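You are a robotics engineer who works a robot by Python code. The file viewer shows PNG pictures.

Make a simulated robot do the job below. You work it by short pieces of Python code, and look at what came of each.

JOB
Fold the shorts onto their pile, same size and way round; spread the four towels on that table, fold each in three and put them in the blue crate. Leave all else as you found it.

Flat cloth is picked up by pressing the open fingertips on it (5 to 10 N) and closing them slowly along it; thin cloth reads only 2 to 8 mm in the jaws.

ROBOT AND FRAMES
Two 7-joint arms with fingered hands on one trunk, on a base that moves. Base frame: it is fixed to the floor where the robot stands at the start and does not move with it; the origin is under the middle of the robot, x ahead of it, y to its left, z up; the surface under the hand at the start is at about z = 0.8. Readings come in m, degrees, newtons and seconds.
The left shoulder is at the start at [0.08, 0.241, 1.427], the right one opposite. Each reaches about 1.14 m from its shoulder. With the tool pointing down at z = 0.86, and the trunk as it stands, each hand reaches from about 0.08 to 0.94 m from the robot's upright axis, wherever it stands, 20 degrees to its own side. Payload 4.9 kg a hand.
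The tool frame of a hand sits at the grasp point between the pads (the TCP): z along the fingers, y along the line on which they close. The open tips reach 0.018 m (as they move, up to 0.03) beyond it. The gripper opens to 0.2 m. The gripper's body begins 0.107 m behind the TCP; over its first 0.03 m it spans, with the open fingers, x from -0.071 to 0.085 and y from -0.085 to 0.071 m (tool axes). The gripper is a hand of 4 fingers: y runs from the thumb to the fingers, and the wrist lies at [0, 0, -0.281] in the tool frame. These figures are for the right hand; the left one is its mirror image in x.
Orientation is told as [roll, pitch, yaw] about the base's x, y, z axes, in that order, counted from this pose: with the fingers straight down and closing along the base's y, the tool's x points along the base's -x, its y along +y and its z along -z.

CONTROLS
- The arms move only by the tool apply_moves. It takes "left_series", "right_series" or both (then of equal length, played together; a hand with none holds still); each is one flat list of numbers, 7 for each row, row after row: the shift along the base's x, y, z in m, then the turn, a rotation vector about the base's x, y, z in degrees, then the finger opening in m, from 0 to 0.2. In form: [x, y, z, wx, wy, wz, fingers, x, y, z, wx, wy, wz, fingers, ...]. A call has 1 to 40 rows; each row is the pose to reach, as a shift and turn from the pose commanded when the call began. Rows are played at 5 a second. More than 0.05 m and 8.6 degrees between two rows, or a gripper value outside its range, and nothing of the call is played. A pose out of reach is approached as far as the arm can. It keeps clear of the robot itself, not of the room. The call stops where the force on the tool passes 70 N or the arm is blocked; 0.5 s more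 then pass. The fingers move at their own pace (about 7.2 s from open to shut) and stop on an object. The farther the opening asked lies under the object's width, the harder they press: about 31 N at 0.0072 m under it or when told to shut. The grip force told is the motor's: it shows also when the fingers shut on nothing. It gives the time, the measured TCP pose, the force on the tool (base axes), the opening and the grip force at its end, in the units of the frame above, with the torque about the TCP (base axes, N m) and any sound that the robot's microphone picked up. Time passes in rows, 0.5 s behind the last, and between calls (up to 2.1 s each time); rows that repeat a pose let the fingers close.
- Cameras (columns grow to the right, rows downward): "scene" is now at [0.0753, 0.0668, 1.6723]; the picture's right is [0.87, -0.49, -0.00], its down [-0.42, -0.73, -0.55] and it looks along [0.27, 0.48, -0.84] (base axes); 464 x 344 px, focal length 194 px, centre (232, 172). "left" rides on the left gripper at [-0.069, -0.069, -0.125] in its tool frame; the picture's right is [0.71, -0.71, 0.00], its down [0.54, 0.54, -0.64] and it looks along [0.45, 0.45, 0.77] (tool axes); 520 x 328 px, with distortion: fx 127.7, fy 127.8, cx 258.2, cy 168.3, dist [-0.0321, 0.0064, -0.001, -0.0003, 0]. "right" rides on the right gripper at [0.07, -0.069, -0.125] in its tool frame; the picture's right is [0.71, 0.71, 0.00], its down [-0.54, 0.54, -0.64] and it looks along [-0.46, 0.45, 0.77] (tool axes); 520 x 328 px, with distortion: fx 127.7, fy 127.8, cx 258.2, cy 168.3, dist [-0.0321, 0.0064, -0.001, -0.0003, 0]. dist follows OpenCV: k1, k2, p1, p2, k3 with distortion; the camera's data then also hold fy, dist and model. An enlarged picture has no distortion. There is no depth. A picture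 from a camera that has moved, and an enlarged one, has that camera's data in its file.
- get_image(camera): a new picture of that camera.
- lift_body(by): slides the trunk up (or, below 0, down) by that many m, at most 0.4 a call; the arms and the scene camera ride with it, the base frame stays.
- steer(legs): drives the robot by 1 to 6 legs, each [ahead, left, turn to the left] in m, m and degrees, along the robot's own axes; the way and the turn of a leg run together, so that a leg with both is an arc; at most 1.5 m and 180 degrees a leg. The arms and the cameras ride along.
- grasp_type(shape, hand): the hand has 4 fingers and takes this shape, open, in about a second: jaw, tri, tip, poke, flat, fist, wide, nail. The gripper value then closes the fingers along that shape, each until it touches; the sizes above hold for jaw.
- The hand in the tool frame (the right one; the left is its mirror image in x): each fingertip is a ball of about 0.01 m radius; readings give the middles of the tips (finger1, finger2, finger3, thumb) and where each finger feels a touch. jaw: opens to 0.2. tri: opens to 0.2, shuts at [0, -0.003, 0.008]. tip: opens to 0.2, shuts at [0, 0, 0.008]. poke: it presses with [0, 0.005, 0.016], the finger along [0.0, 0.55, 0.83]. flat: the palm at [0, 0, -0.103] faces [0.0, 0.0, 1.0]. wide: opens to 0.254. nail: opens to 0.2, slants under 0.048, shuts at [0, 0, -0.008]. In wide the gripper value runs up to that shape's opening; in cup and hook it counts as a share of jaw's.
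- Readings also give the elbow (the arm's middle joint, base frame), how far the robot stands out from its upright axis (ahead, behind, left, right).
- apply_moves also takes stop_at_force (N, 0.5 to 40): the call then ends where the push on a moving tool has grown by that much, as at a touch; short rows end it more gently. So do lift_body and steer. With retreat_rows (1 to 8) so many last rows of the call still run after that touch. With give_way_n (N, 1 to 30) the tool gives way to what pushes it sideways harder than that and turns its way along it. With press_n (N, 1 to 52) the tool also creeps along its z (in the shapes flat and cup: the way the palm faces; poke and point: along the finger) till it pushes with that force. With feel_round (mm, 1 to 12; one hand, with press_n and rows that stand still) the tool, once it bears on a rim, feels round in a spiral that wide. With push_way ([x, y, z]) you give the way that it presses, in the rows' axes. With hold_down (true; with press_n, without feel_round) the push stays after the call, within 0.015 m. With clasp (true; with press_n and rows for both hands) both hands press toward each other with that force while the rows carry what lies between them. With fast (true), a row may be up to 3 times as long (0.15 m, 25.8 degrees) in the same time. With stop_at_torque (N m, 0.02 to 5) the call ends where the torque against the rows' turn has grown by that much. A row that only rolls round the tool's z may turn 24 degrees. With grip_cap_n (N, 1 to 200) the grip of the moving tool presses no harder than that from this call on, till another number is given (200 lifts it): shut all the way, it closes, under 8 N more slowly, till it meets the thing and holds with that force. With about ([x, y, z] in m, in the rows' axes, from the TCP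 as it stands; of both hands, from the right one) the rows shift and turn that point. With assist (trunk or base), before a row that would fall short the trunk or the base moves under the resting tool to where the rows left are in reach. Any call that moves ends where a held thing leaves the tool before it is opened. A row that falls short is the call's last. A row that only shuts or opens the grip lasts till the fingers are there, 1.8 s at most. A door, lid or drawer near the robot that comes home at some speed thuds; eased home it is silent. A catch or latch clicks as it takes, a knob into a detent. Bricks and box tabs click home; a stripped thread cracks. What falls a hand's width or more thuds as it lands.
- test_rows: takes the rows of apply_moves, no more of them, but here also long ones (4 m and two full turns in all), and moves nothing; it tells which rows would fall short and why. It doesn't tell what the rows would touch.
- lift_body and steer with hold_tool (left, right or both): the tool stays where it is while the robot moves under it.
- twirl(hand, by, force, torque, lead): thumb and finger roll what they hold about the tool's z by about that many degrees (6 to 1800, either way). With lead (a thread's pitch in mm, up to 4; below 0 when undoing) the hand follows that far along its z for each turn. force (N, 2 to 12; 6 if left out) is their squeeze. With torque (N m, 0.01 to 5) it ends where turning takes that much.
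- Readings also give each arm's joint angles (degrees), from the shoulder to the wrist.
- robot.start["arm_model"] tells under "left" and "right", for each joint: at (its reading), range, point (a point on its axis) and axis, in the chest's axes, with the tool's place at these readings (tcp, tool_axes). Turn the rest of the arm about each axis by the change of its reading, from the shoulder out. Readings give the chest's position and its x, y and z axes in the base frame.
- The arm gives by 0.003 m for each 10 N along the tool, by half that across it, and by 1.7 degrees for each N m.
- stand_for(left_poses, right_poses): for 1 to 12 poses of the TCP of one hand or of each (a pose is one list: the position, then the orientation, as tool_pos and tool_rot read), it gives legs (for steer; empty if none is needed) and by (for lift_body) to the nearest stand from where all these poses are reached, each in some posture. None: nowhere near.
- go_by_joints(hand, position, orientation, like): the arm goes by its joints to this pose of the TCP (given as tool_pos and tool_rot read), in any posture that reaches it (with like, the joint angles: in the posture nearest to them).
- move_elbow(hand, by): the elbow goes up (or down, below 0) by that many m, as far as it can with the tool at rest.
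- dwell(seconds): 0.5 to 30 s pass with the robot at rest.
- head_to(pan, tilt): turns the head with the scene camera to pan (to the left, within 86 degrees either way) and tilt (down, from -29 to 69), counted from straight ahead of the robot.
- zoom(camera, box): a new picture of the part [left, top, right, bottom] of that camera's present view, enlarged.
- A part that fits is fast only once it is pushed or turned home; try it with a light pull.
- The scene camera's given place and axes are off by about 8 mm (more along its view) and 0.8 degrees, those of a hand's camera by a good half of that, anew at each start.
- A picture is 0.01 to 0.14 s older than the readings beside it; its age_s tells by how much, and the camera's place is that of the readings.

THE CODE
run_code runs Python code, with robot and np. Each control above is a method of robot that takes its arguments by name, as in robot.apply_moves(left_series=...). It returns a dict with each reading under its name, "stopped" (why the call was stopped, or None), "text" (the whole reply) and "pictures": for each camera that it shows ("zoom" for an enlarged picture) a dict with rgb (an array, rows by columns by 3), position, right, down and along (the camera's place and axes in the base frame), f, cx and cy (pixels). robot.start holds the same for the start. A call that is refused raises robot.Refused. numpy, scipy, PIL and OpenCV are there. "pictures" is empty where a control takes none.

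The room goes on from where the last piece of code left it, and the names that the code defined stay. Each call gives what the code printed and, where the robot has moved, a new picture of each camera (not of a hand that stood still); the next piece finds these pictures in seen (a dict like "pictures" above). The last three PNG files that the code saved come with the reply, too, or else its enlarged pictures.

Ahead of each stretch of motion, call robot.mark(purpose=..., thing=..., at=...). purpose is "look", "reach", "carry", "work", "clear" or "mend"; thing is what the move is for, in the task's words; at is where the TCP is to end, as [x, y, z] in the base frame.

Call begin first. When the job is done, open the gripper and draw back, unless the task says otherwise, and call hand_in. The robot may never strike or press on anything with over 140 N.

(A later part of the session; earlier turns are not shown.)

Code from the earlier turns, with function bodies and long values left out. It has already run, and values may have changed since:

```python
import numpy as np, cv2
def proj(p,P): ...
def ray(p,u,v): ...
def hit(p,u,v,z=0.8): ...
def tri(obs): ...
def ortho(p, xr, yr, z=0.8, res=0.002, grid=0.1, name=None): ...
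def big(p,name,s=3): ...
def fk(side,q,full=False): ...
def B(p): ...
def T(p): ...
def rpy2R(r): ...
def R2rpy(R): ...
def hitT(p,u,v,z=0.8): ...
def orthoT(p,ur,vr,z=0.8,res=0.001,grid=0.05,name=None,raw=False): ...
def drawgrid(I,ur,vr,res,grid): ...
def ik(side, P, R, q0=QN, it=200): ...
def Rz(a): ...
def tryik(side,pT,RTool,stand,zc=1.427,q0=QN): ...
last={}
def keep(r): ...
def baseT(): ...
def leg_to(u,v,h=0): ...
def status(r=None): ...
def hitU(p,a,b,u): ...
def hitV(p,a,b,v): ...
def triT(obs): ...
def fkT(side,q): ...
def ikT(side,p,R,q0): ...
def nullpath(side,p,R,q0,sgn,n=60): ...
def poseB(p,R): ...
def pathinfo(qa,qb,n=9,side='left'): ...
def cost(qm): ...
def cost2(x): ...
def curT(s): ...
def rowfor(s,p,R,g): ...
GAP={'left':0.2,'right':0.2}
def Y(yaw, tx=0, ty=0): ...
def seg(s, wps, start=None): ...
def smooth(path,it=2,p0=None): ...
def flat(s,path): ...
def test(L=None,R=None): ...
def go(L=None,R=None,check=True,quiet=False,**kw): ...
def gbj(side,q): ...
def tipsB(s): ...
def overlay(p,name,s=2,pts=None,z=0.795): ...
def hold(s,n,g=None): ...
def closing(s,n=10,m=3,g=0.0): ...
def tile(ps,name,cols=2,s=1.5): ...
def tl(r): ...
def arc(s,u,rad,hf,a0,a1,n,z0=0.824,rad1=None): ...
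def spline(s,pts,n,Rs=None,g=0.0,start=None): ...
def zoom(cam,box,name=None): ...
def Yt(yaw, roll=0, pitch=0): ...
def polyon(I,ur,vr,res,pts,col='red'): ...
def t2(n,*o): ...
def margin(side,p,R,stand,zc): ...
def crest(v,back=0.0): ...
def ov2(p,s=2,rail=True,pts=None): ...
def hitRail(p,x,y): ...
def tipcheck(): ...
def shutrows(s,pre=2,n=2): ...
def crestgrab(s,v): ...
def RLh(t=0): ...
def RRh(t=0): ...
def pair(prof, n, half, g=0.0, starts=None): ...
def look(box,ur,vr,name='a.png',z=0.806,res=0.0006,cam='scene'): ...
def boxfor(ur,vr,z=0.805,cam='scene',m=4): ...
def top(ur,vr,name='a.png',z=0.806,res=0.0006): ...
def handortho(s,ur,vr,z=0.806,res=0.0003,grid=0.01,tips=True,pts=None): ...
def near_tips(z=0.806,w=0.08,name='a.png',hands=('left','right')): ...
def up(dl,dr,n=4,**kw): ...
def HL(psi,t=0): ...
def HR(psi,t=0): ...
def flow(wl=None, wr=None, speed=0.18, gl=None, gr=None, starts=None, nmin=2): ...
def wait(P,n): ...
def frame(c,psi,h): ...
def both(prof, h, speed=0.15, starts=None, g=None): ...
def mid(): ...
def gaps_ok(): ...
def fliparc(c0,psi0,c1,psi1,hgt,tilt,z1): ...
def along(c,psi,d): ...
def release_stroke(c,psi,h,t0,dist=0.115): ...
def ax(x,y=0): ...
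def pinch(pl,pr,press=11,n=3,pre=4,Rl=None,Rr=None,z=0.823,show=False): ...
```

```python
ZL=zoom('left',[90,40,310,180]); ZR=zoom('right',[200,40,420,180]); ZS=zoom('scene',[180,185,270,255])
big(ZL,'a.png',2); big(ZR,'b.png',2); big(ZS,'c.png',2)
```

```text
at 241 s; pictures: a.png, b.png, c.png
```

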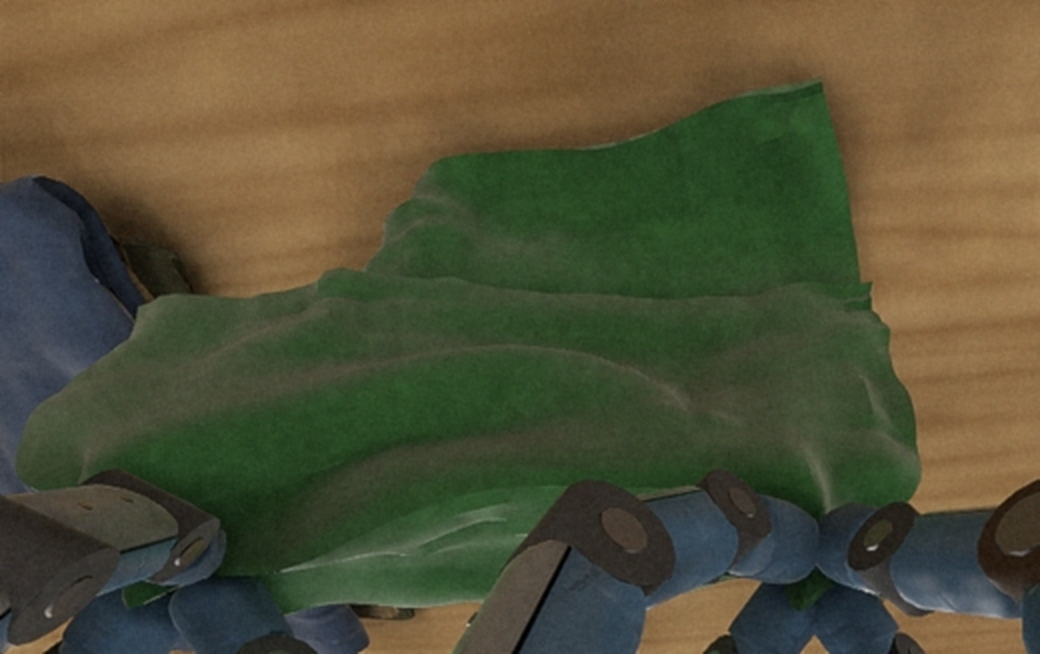

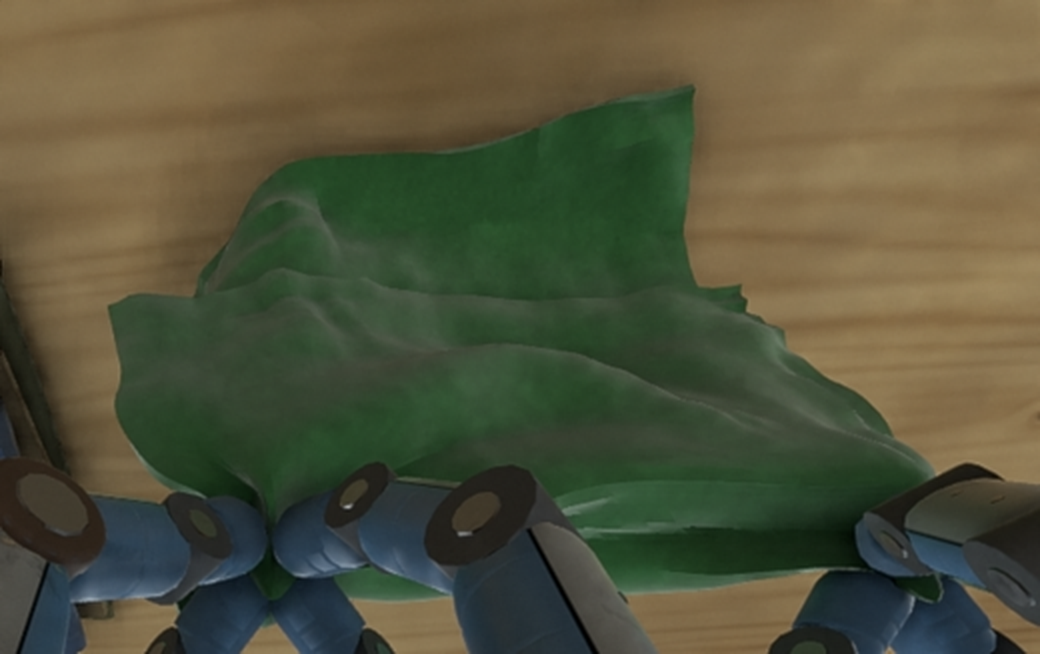

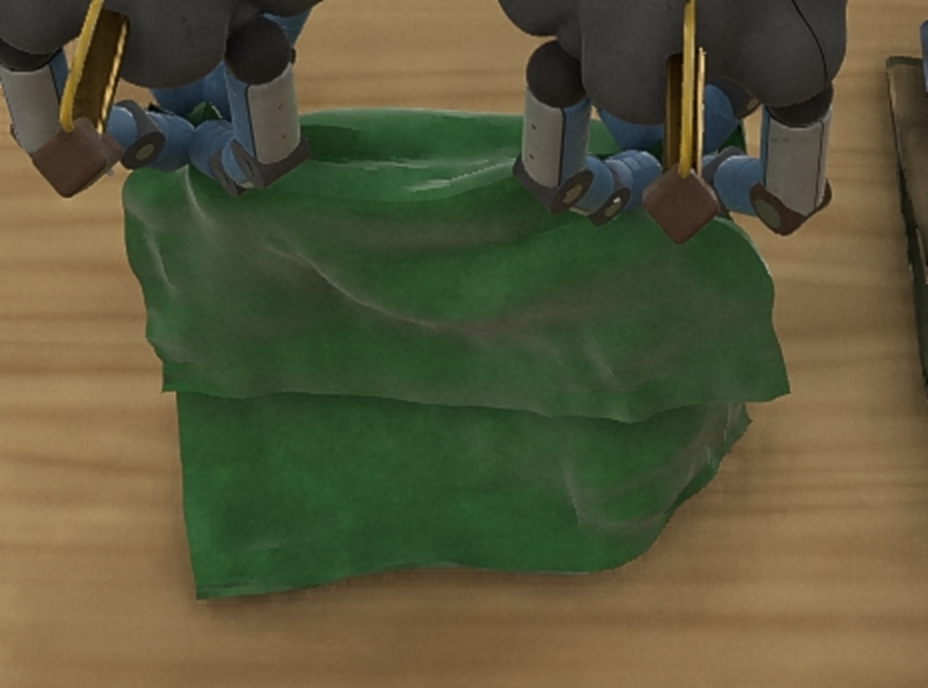

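```python
t2('C left',(ZL,872,283,2),(ZR,741,286,2)); t2('C right',(ZL,139,307,2),(ZR,109,307,2)); t2('C mid',(ZL,335,269,2),(ZR,285,269,2))
t2('A left',(ZL,821,80,2),(ZR,693,86,2)); t2('A right-ish',(ZL,445,156,2),(ZR,300,160,2))
print(hitT(ZS,750/2,420/2,0.805),hitT(ZS,197/2,600/2,0.805),hitT(ZR,200/2,285/2,0.805))
```

```text
C left [0.1639 0.8535 0.8486] [0.0006 0.0006]
C right [0.1376 0.5695 0.9159] [0.002 0.002]
C mid [0.1333 0.637  0.8963] [0.0018 0.0018]
A left [0.089  0.8342 0.7912] [0.0004 0.0004]
A right-ish [0.1035 0.6478 0.7961] [0.0012 0.0012]
[0.16109488 0.57837822 0.805     ] [0.07337945 0.83405329 0.805     ] [0.15182436 0.59083532 0.805     ]
at 241 s; pictures: none, as the robot has not moved
```

```python
c,psi,h=mid(); VC=0.74
robot.mark(purpose='mend',thing='green towel',at=B([0.42,VC-h,0.828]).tolist())
prof=[(0.17,1.09),(0.155,1.125),(0.18,1.085),(0.27,0.99),(0.36,0.895),(0.43,0.832)]
wl=[((u,VC+h-0.002,z),HL(0)) for u,z in prof]
wr=[((u-du,VC-h+0.002,z-dz),HR(0)) for (u,z),dz,du in zip(prof,(0.02,0.03,0.03,0.025,0.012,0),(0,0,0,0.003,0.01,0.018))]
P=flow(wl,wr,speed=0.13,gl=0,gr=0)
r=go(*P)
Z1=top((0.08,0.55),(0.52,0.96),res=0.0007,name='b.png')
```

```text
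t 245.4 stopped None base [-0.347  0.678  0.4  ] chest z 1.4253
left [0.4296 0.8314 0.8321] [  -0.2   -0.2 -135.1] F [-1.9 -0.3  1.2] gap 0.0224 gf 31.2 q [26, 72, -106, 67, 78, -69, 0] el [0.13 1.07 1.27]
right [0.4123 0.6486 0.8311] [  0.1   0.1 -44.9] F [0.7 1.9 2.5] gap 0.0311 gf 31.4 q [18, 65, -96, 66, 69, -75, 8] el [0.14 0.36 1.24]
at 245 s; pictures: scene, right, left, b.png
```

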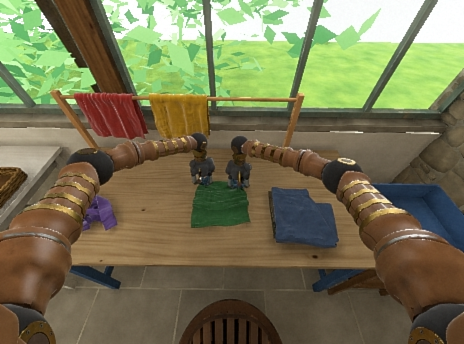

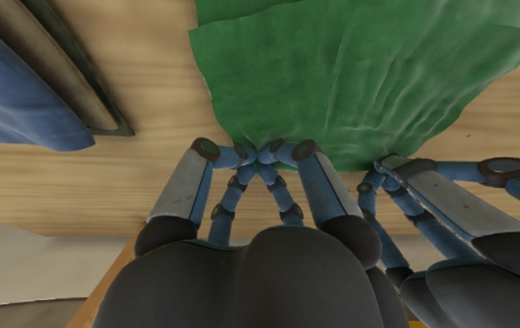

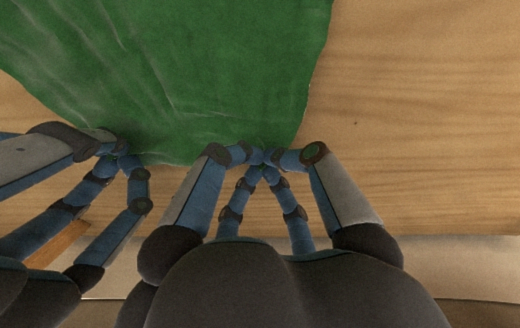

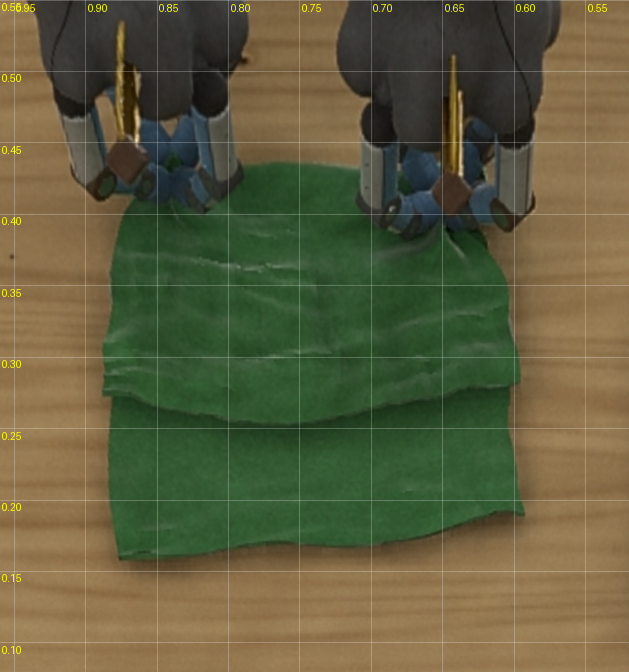

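```python
def open_on(z,gl,gr):
    L=seg('left',[(1,(*curT('left')[0][:2],z),None,0)]) if gl else None
    R=seg('right',[(1,(*curT('right')[0][:2],z),None,0)]) if gr else None
    if L: L+=[(L[-1][0],L[-1][1],gl)]
    if R: R+=[(R[-1][0],R[-1][1],gr)]
    return go(L,R,quiet=True)
r=open_on(0.827,0.055,0.06); status()
pl,pr=curT('left')[0],curT('right')[0]
robot.mark(purpose='mend',thing='green towel',at=B([0.325,0.632,0.826]).tolist())
r=go(*flow([(pl+[0,0,0.035],HL(0)),((0.36,0.845,0.868),HL(0)),((0.32,0.85,0.852),HL(0))],[(pr+[0,0,0.035],HR(0)),((0.36,0.636,0.868),HR(0)),((0.325,0.632,0.852),HR(0))],speed=0.14,gl=0.05,gr=0.05))
near_tips(z=0.81)
tile([zoom(h_,[110,20,420,240]) for h_ in('left','right')],'b.png')
```

```text
t 246.8 stopped None base [-0.347  0.678  0.4  ] chest z 1.4252
left [0.4295 0.8311 0.8266] [-1.000e-01 -1.000e-01 -1.351e+02] F [-0.   0.4  0.2] gap 0.0549 gf 18.5 q [26, 71, -106, 67, 78, -68, 0] el [0.13 1.07 1.27]
right [0.4121 0.649  0.8277] [  0.2  -0.1 -44.8] F [-0.6  0.9  3.7] gap 0.0616 gf 0.1 q [18, 65, -96, 66, 69, -75, 8] el [0.13 0.36 1.23]
STOPPED stopped in row 3 (right hand): the held thing left the tool; the commanded pose is now the measured one
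t 248.0 stopped stopped in row 3 (right hand): the held thing left the tool; the commanded pose is now the measured one base [-0.347  0.678  0.4  ] chest z 1.4236
left [0.4208 0.8329 0.8636] [ 1.000e-01  1.000e-01 -1.351e+02] F [0.3 1.  0. ] gap 0.0507 gf 0.1 q [28, 74, -106, 73, 79, -70, 3] el [0.13 1.09 1.29]
right [0.4054 0.6466 0.8641] [  0.    0.  -44.8] F [ 0.5  0.5 -0.8] gap 0.0493 gf 0.1 q [20, 68, -96, 72, 70, -78, 10] el [0.14 0.34 1.25]
at 248 s; pictures: scene, right, left, a.png, b.png
```

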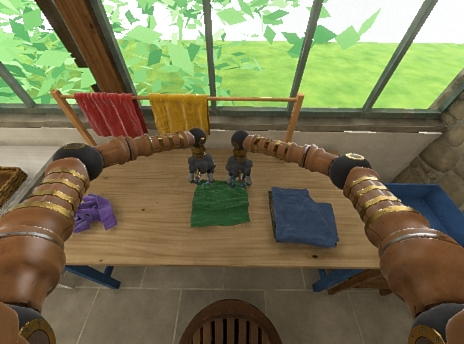

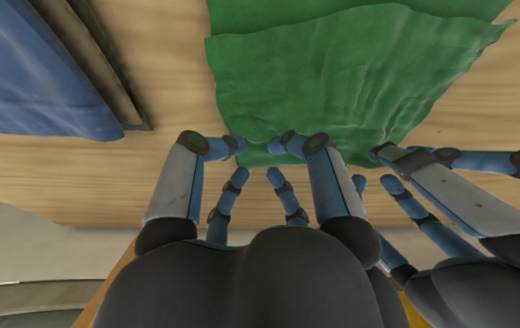

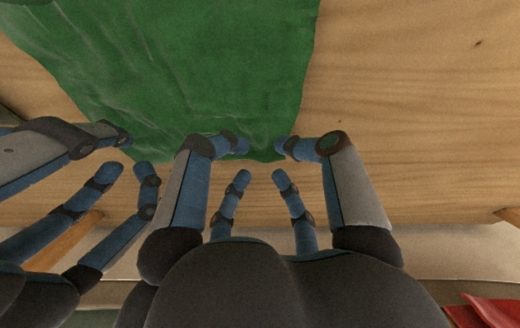

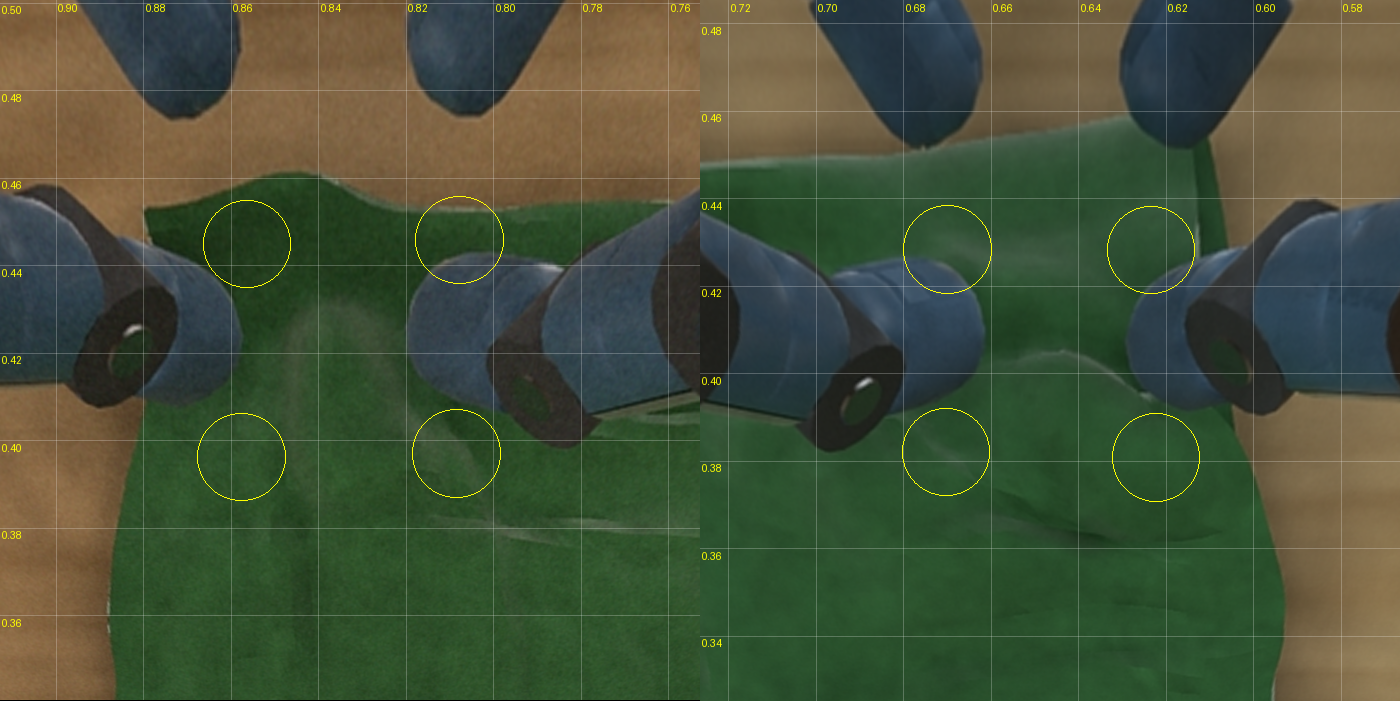

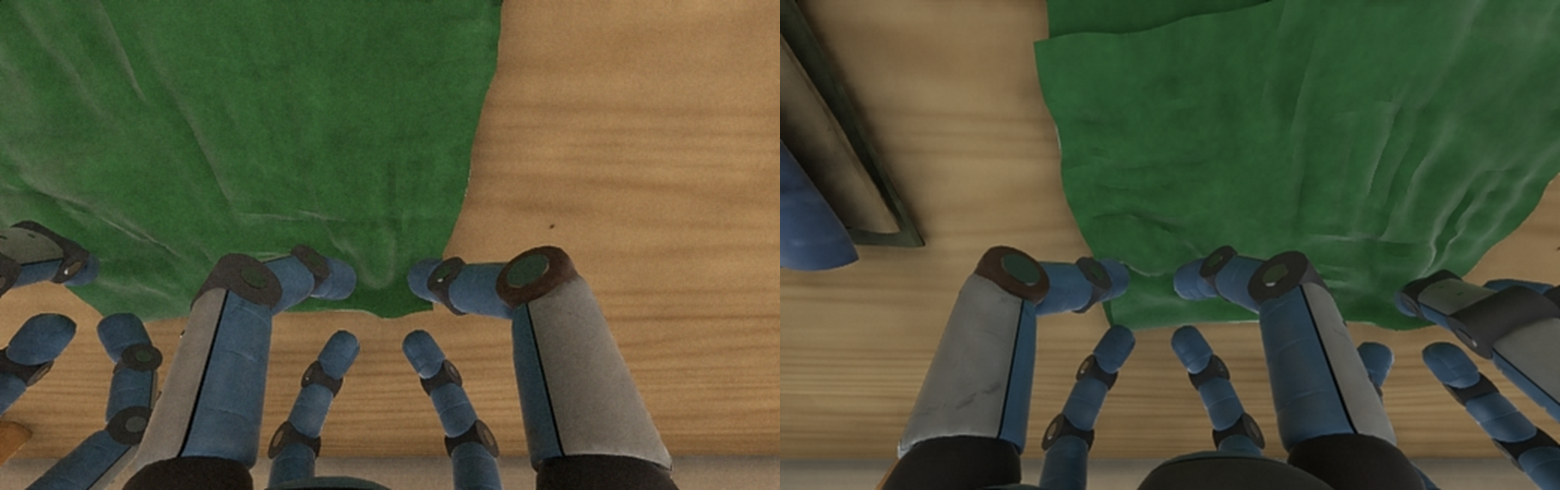

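```python
r=go(*flow([((0.35,0.846,0.865),HL(0)),((0.32,0.85,0.852),HL(0))],[((0.35,0.636,0.865),HR(0)),((0.325,0.632,0.852),HR(0))],speed=0.14,gl=0.05,gr=0.05))
near_tips(z=0.81)
```

```text
t 249.5 stopped None base [-0.347  0.678  0.4  ] chest z 1.4247
left [0.3204 0.8498 0.852 ] [ 1.000e-01  0.000e+00 -1.351e+02] F [ 0.5  0.2 -0.9] gap 0.0504 gf 0.0 q [39, 74, -112, 93, 72, -70, 15] el [0.09 1.16 1.29]
right [0.3252 0.6319 0.852 ] [ -0.1   0.1 -44.8] F [-0.3  1.3  2.8] gap 0.0496 gf 0.1 q [29, 65, -101, 88, 65, -79, 19] el [0.11 0.28 1.23]
at 249 s; pictures: scene, right, left, a.png
```

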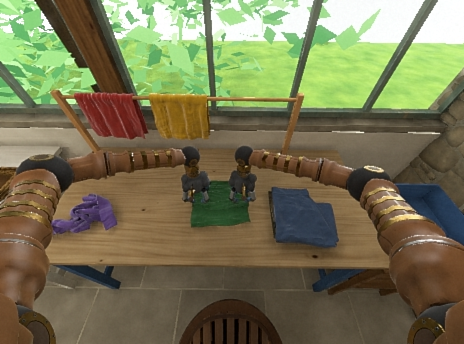

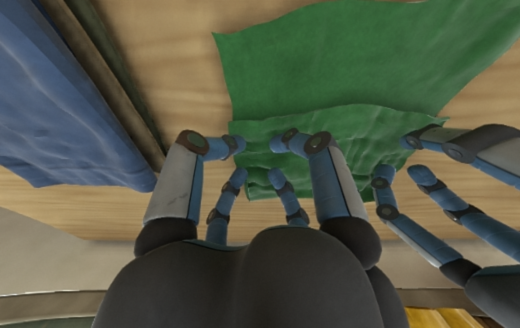

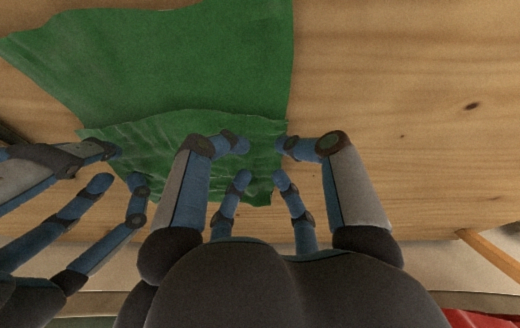

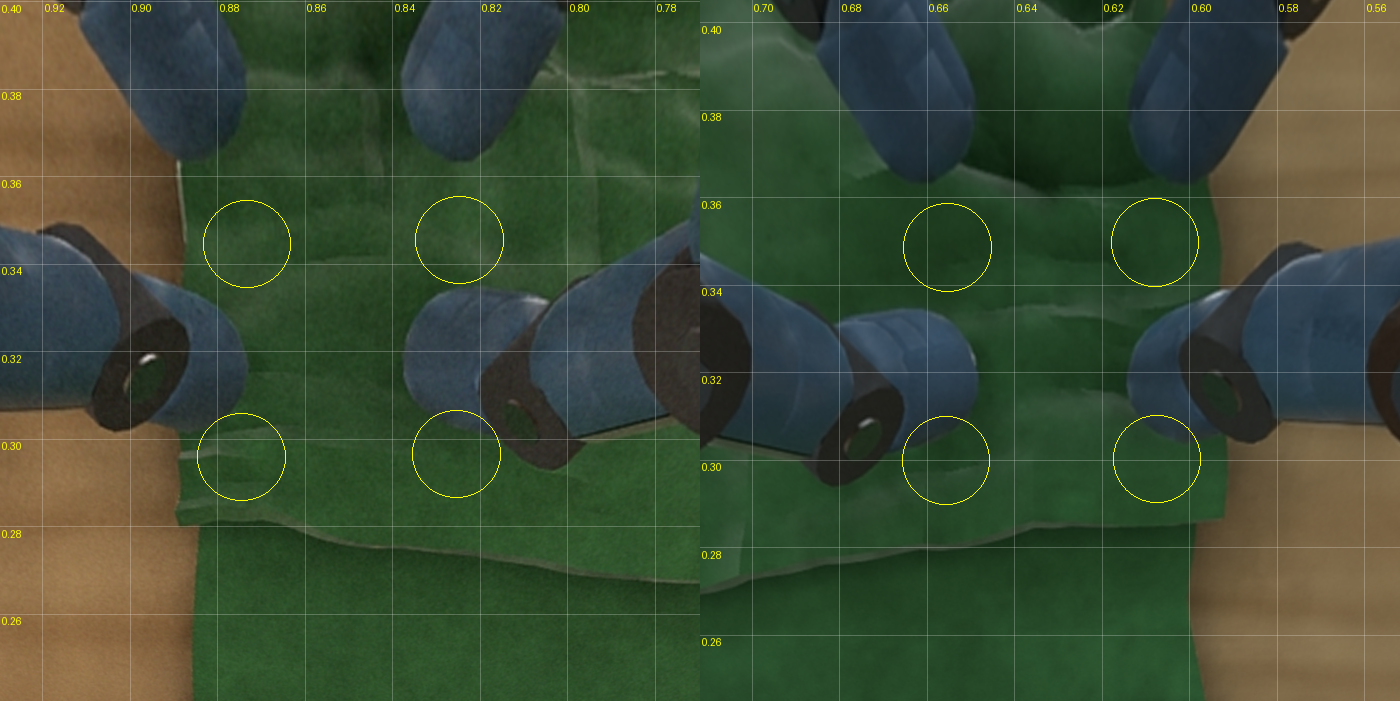

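```python
r=pinch((0.316,0.853),(0.322,0.628),z=0.826,press=10); tipcheck()
if gaps_ok():
    r=up([0.02,0,0.07],[0.02,0,0.07],n=5)
tile([zoom(h,[110,20,420,240]) for h in('left','right')]+[zoom('scene',[170,160,280,250])],'a.png')
```

```text
t 254.7 stopped None base [-0.347  0.678  0.4  ] chest z 1.423
left [0.3155 0.8522 0.8238] [ 2.00e-01 -1.00e-01 -1.35e+02] F [ 0.8 -2.3  5.5] gap 0.016 gf 31.1 q [39, 72, -113, 91, 70, -68, 14] el [0.08 1.16 1.27]
right [0.3216 0.6295 0.8251] [  0.1   0.3 -44.8] F [-1.3  5.6 10.5] gap 0.0154 gf 30.9 q [29, 64, -102, 86, 64, -77, 18] el [0.11 0.29 1.22]
left [[-0.014, 0.001, 0.001], [-0.002, 0.017, 0.004], [0.014, 0.004, 0.004], [0.0, -0.005, 0.005]]
right [[0.016, 0.002, 0.005], [-0.0, 0.017, 0.006], [-0.017, 0.001, 0.007], [0.0, -0.01, 0.006]]
t 256.4 stopped None base [-0.347  0.678  0.4  ] chest z 1.4241
left [0.3346 0.8516 0.8914] [ 1.00e-01 -2.00e-01 -1.35e+02] F [ 0.4 -4.2 -1.5] gap 0.0157 gf 30.7 q [39, 77, -109, 94, 75, -73, 14] el [0.09 1.17 1.31]
right [0.3409 0.6287 0.8909] [  0.    0.2 -44.8] F [-0.4  3.9 -1.2] gap 0.0151 gf 30.8 q [28, 68, -98, 88, 68, -81, 18] el [0.12 0.28 1.25]
at 257 s; pictures: scene, right, left, a.png
```

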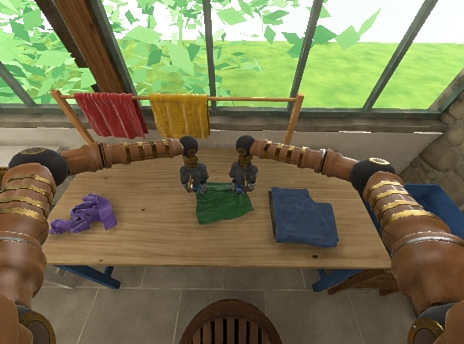

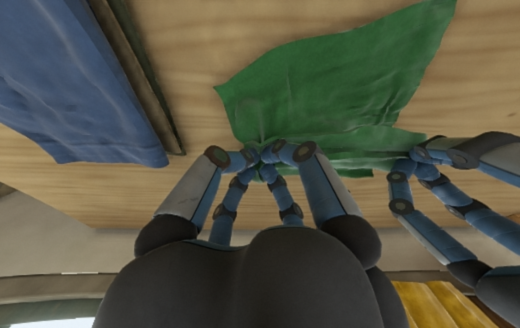

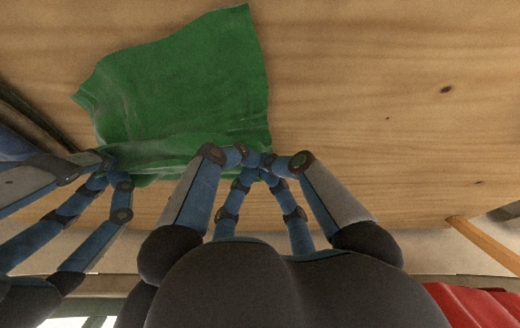

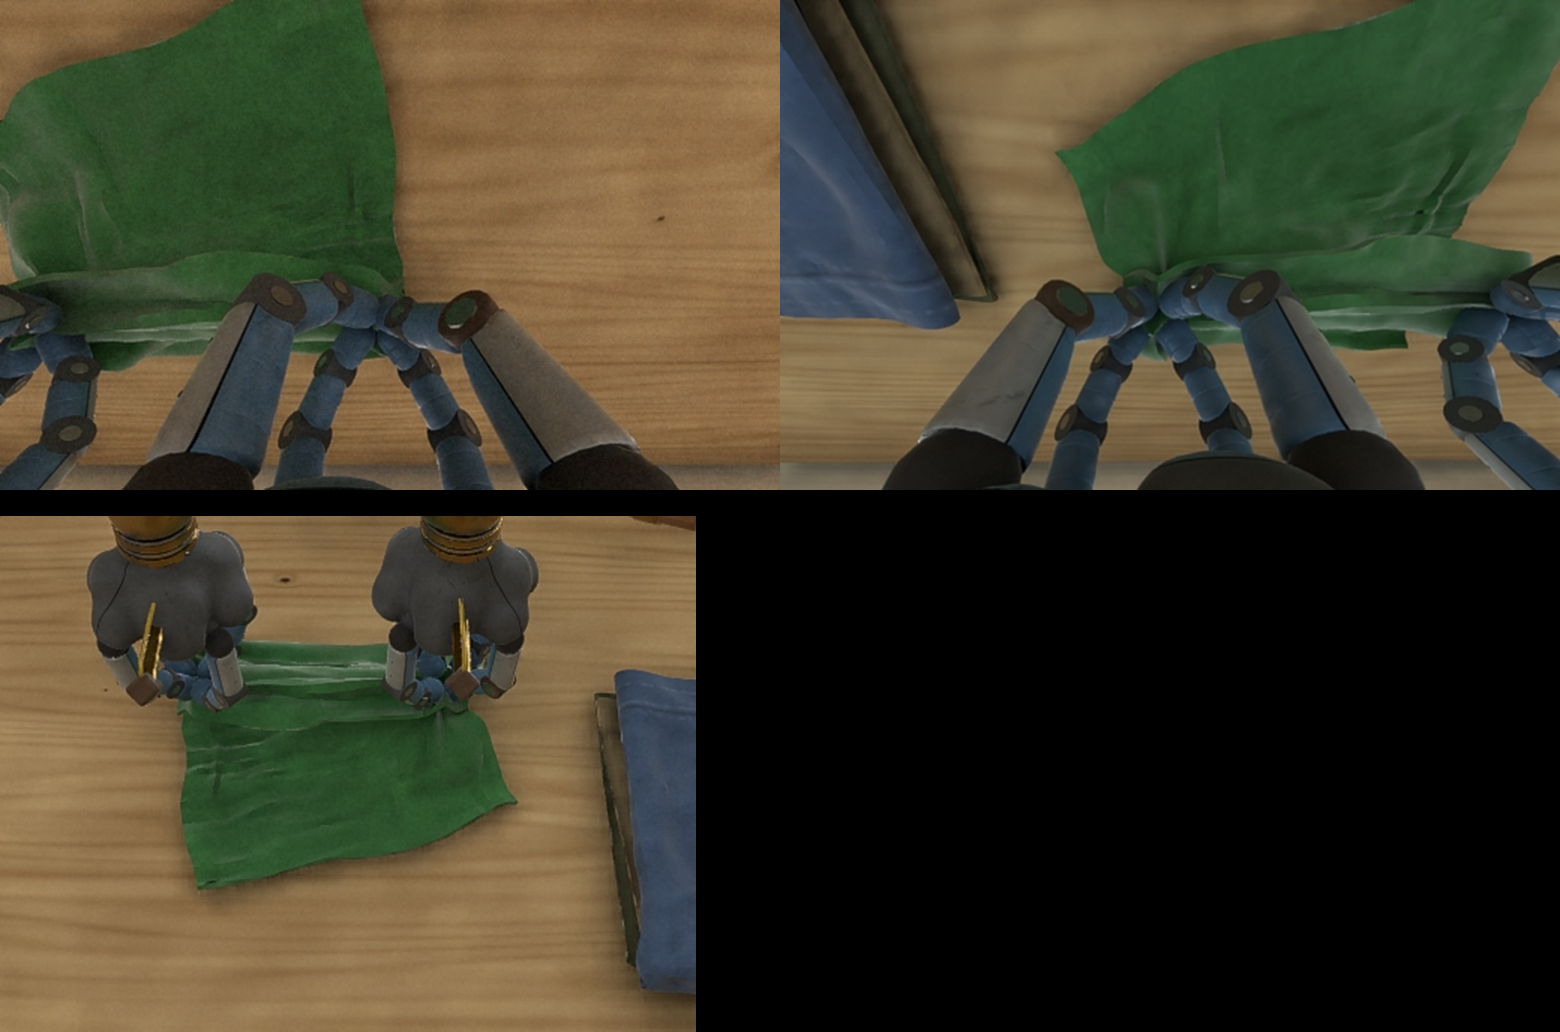

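```python
status()
ps=[robot.get_image(camera=c)['pictures'][c] for c in('scene','left','right')]
big(ps[0],'a.png',2)
tile(ps[1:],'b.png',cols=1,s=2)
top((0.05,0.6),(0.48,1.03),'c.png')
```

```text
t 256.4 stopped None base [-0.347  0.678  0.4  ] chest z 1.4241
left [0.3346 0.8516 0.8914] [ 1.00e-01 -2.00e-01 -1.35e+02] F [ 0.4 -4.2 -1.5] gap 0.0157 gf 30.7 q [39, 77, -109, 94, 75, -73, 14] el [0.09 1.17 1.31]
right [0.3409 0.6287 0.8909] [  0.    0.2 -44.8] F [-0.4  3.9 -1.2] gap 0.0151 gf 30.8 q [28, 68, -98, 88, 68, -81, 18] el [0.12 0.28 1.25]
at 257 s; pictures: a.png, b.png, c.png
```

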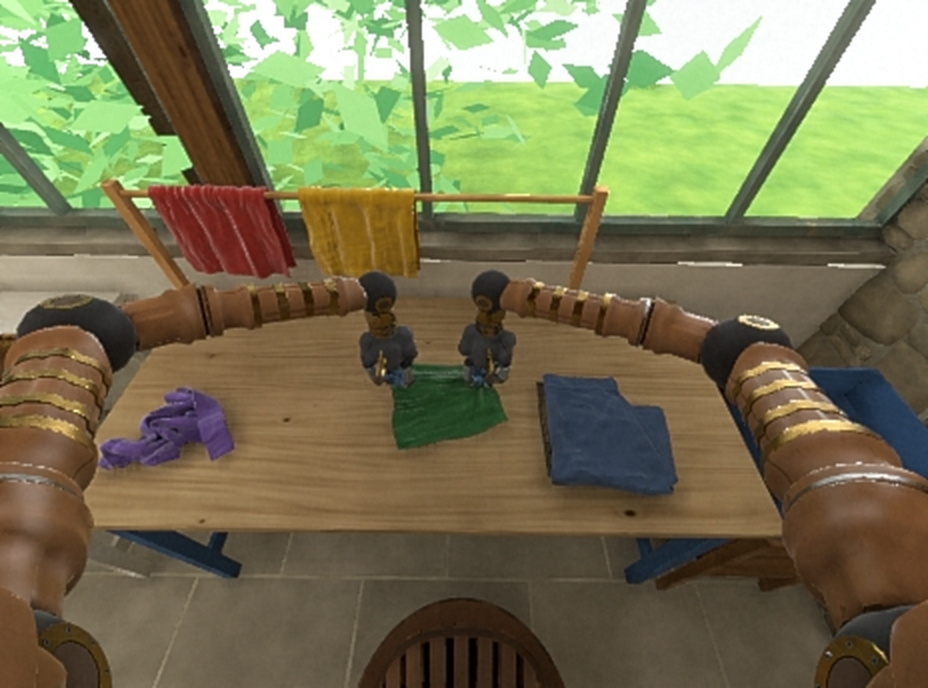

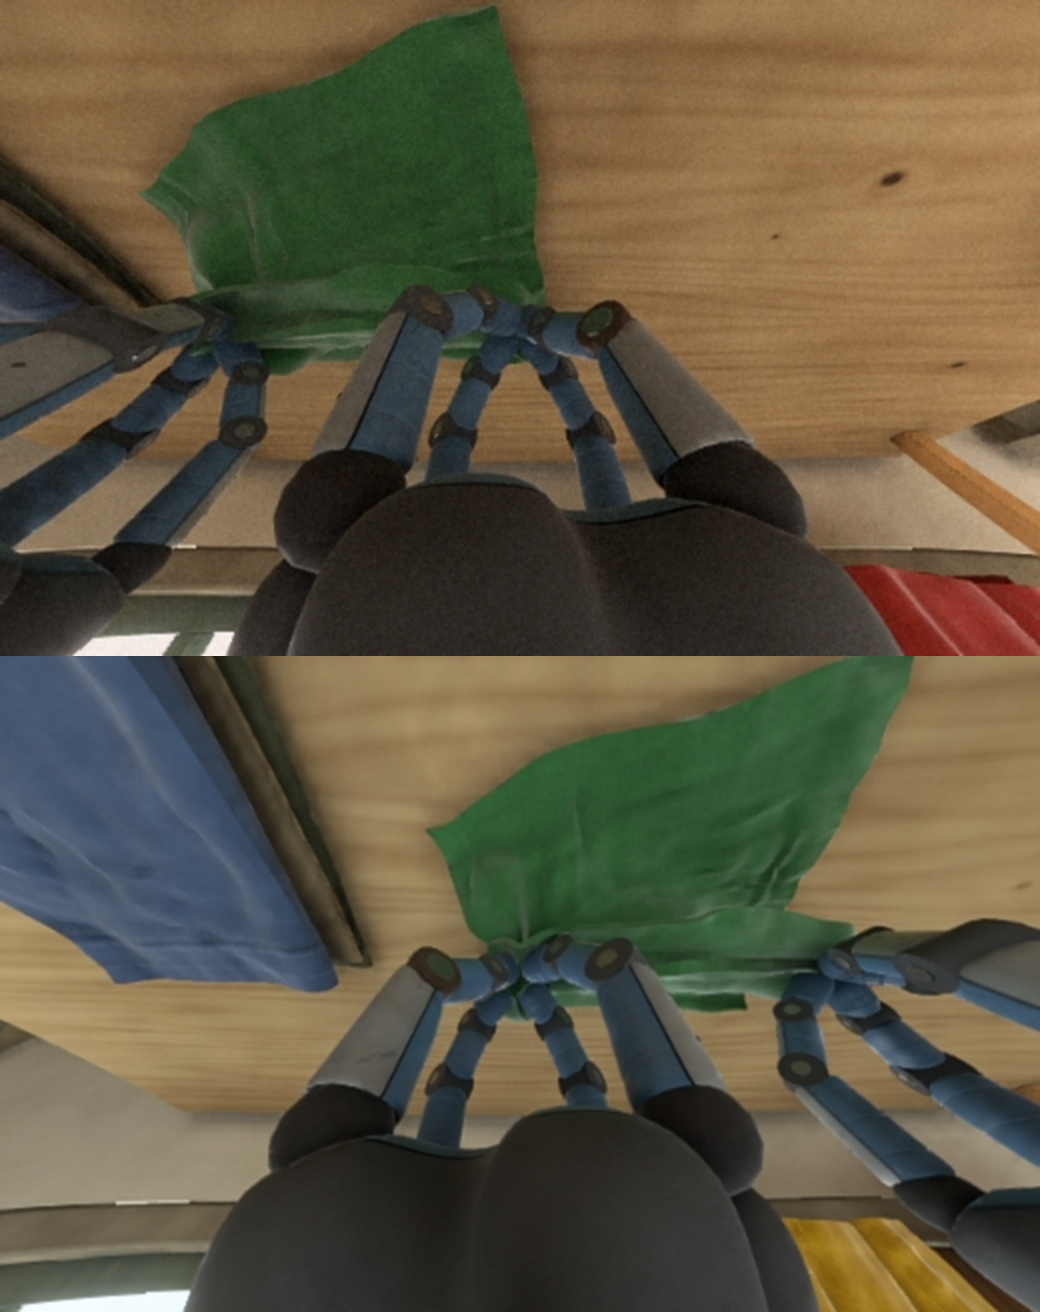

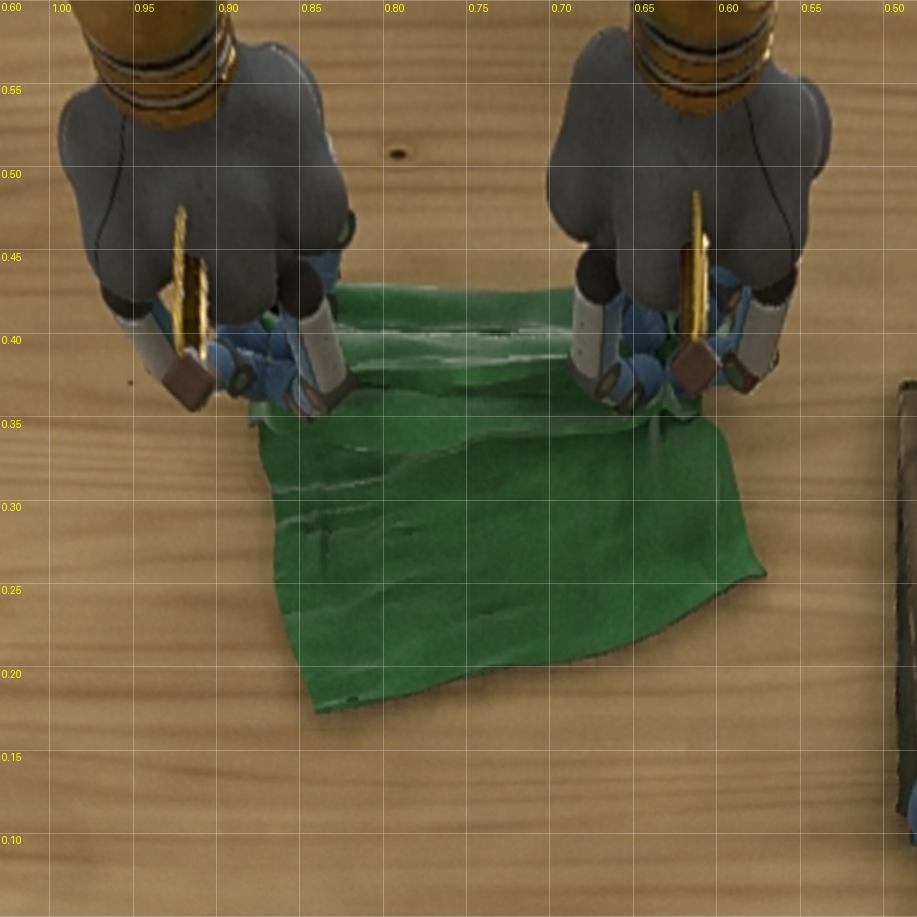

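```python
robot.mark(purpose='mend',thing='green towel',at=B([0.365,0.74,0.832]).tolist())
L,R=flow([((0.355,0.852,0.832),HL(0))],[((0.378,0.631,0.834),HR(0))],speed=0.12)
L+= [(L[-1][0],L[-1][1],0.052)]; R+=[(R[-1][0],R[-1][1],0.052)]
go(L,R,quiet=True)
robot.mark(purpose='mend',thing='green towel',at=B([0.26,0.70,0.862]).tolist())
L,R=flow([((0.35,0.85,0.868),HL(0)),((0.235,0.82,0.862),HL(14))],[((0.372,0.63,0.87),HR(0)),((0.285,0.62,0.862),HR(20))],speed=0.16,gl=0.052,gr=0.052)
go(L,R)
near_tips(z=0.806,w=0.09,name='a.png')
top((0.05,0.6),(0.48,1.03),'c.png')
```

```text
t 260.7 stopped None base [-0.347  0.678  0.4  ] chest z 1.4234
left [0.235  0.8201 0.8616] [  -0.3    0.2 -120.8] F [ 0.7  1.2 -0.5] gap 0.0524 gf 0.0 q [42, 72, -113, 107, 65, -74, 40] el [0.07 1.18 1.27]
right [0.2855 0.6198 0.8614] [ -0.1  -0.2 -24.9] F [1.9 1.6 0.8] gap 0.0518 gf 0.0 q [32, 67, -105, 96, 65, -79, 5] el [0.1  0.26 1.24]
at 261 s; pictures: scene, right, left, a.png, c.png
```

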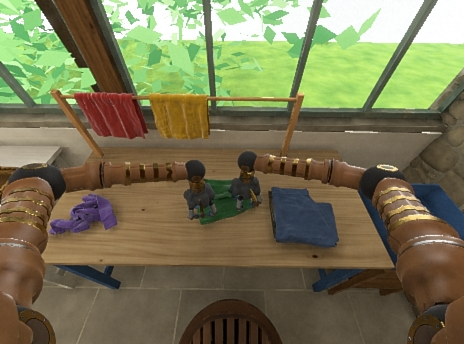

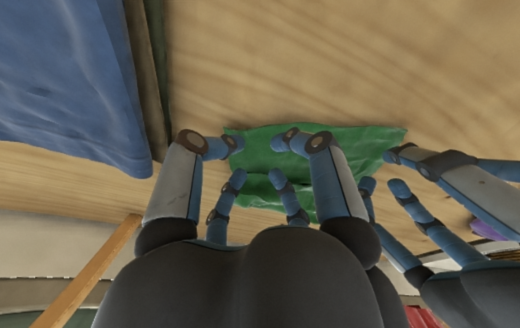

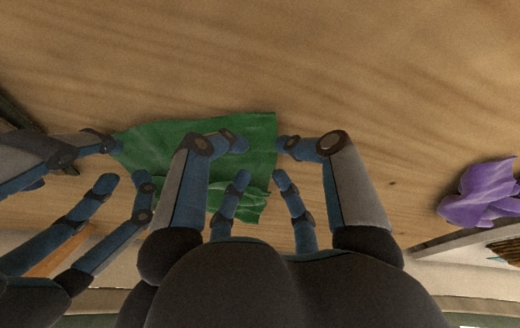

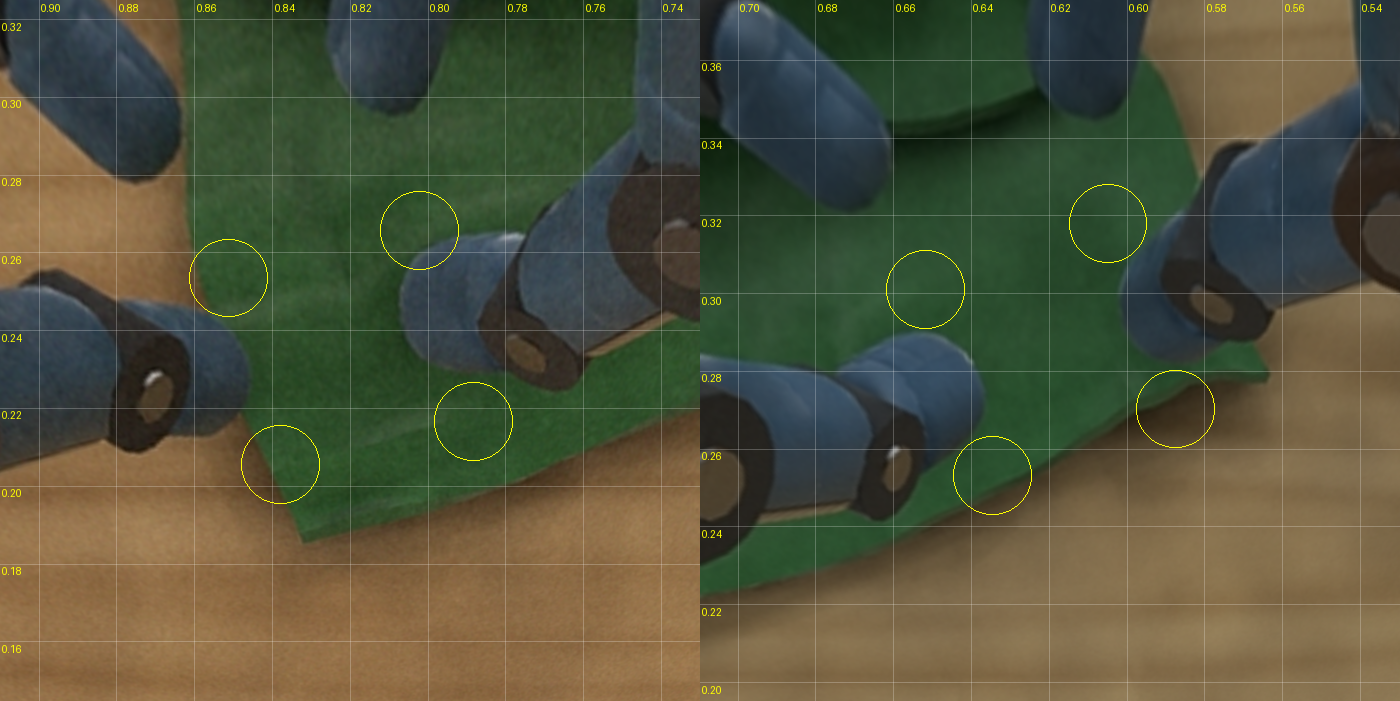

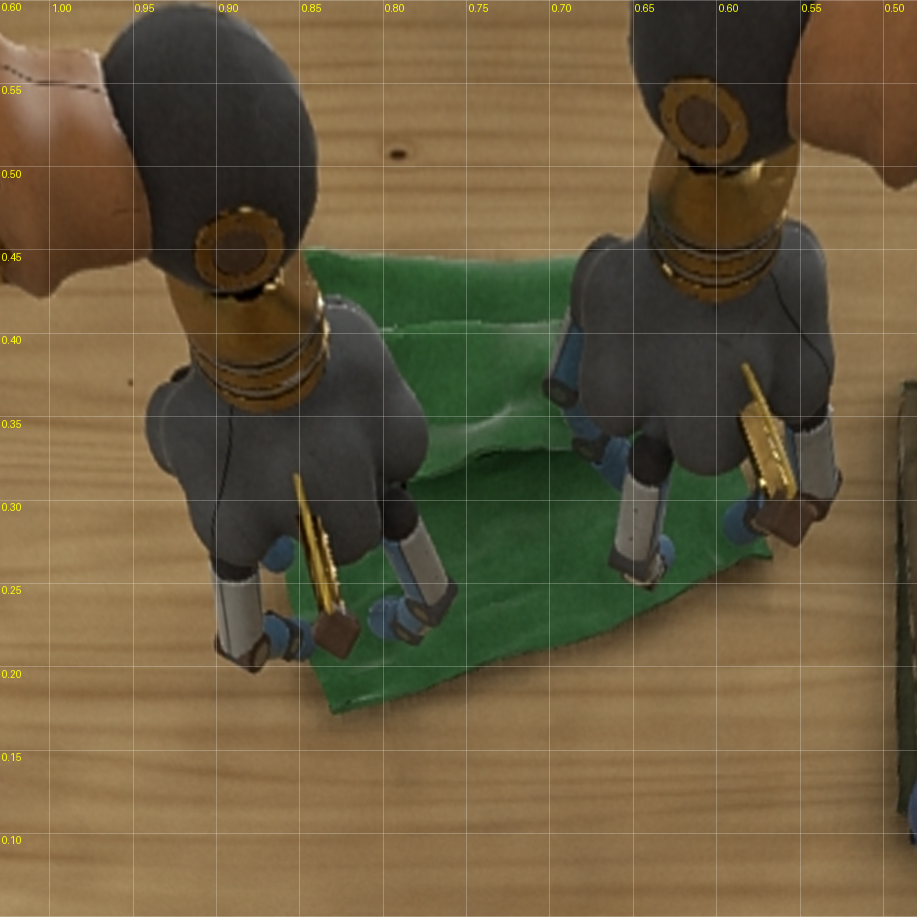

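```python
robot.mark(purpose='mend',thing='green towel',at=B([0.265,0.712,0.823]).tolist())
pinch((0.232,0.810),(0.299,0.615),press=11,Rl=HL(18),Rr=HR(23),z=0.824)
print(mid())
```

```text
t 265.8 stopped None base [-0.347  0.678  0.4  ] chest z 1.4246
left [0.2328 0.8082 0.822 ] [ 3.00e-01 -1.00e-01 -1.17e+02] F [ 1.  -2.3  8.9] gap 0.009 gf 31.1 q [41, 68, -115, 103, 62, -73, 44] el [0.06 1.16 1.25]
right [0.2983 0.6163 0.8206] [  0.    0.2 -22.2] F [0.4 3.8 9. ] gap 0.0202 gf 31.2 q [31, 65, -106, 90, 64, -75, -1] el [0.1  0.27 1.23]
(array([0.26554088, 0.71227674, 0.8213    ]), np.float64(18.857230494182712), np.float64(0.10137994130990609))
at 266 s; pictures: scene, right, left
```

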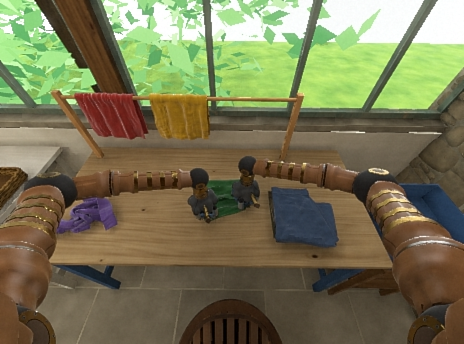

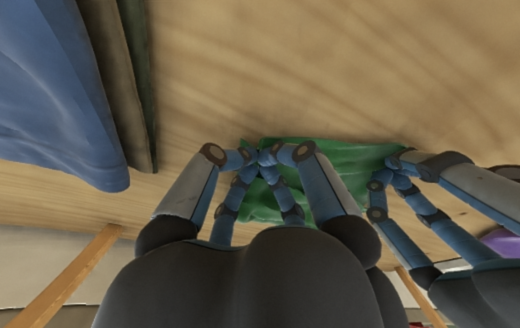

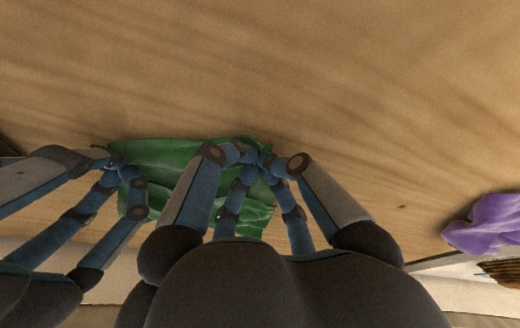

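```python
robot.mark(purpose='work',thing='green towel',at=B([0.55,0.725,1.315]).tolist())
L,R=both([(0.268,0.713,0.87,16,-3),(0.33,0.72,1.06,6,-18),(0.55,0.725,1.315,0,-38)],0.100,speed=0.2)
go(L,R)
z=zoom('scene',[160,40,290,200]); big(z,'a.png',2)
```

```text
t 269.9 stopped None base [-0.347  0.678  0.4  ] chest z 1.4236
left [0.5493 0.826  1.3117] [  28.6   25.8 -128.4] F [-2.2 -0.4 -1.9] gap 0.0084 gf 31.3 q [36, 100, -86, 93, 68, -73, 16] el [0.11 1.15 1.5 ]
right [0.5498 0.6251 1.3114] [ 28.6 -25.8 -51.3] F [1.3 3.4 0.9] gap 0.0196 gf 31.0 q [27, 93, -79, 90, 59, -84, 17] el [0.16 0.28 1.46]
at 270 s; pictures: scene, right, left, a.png
```

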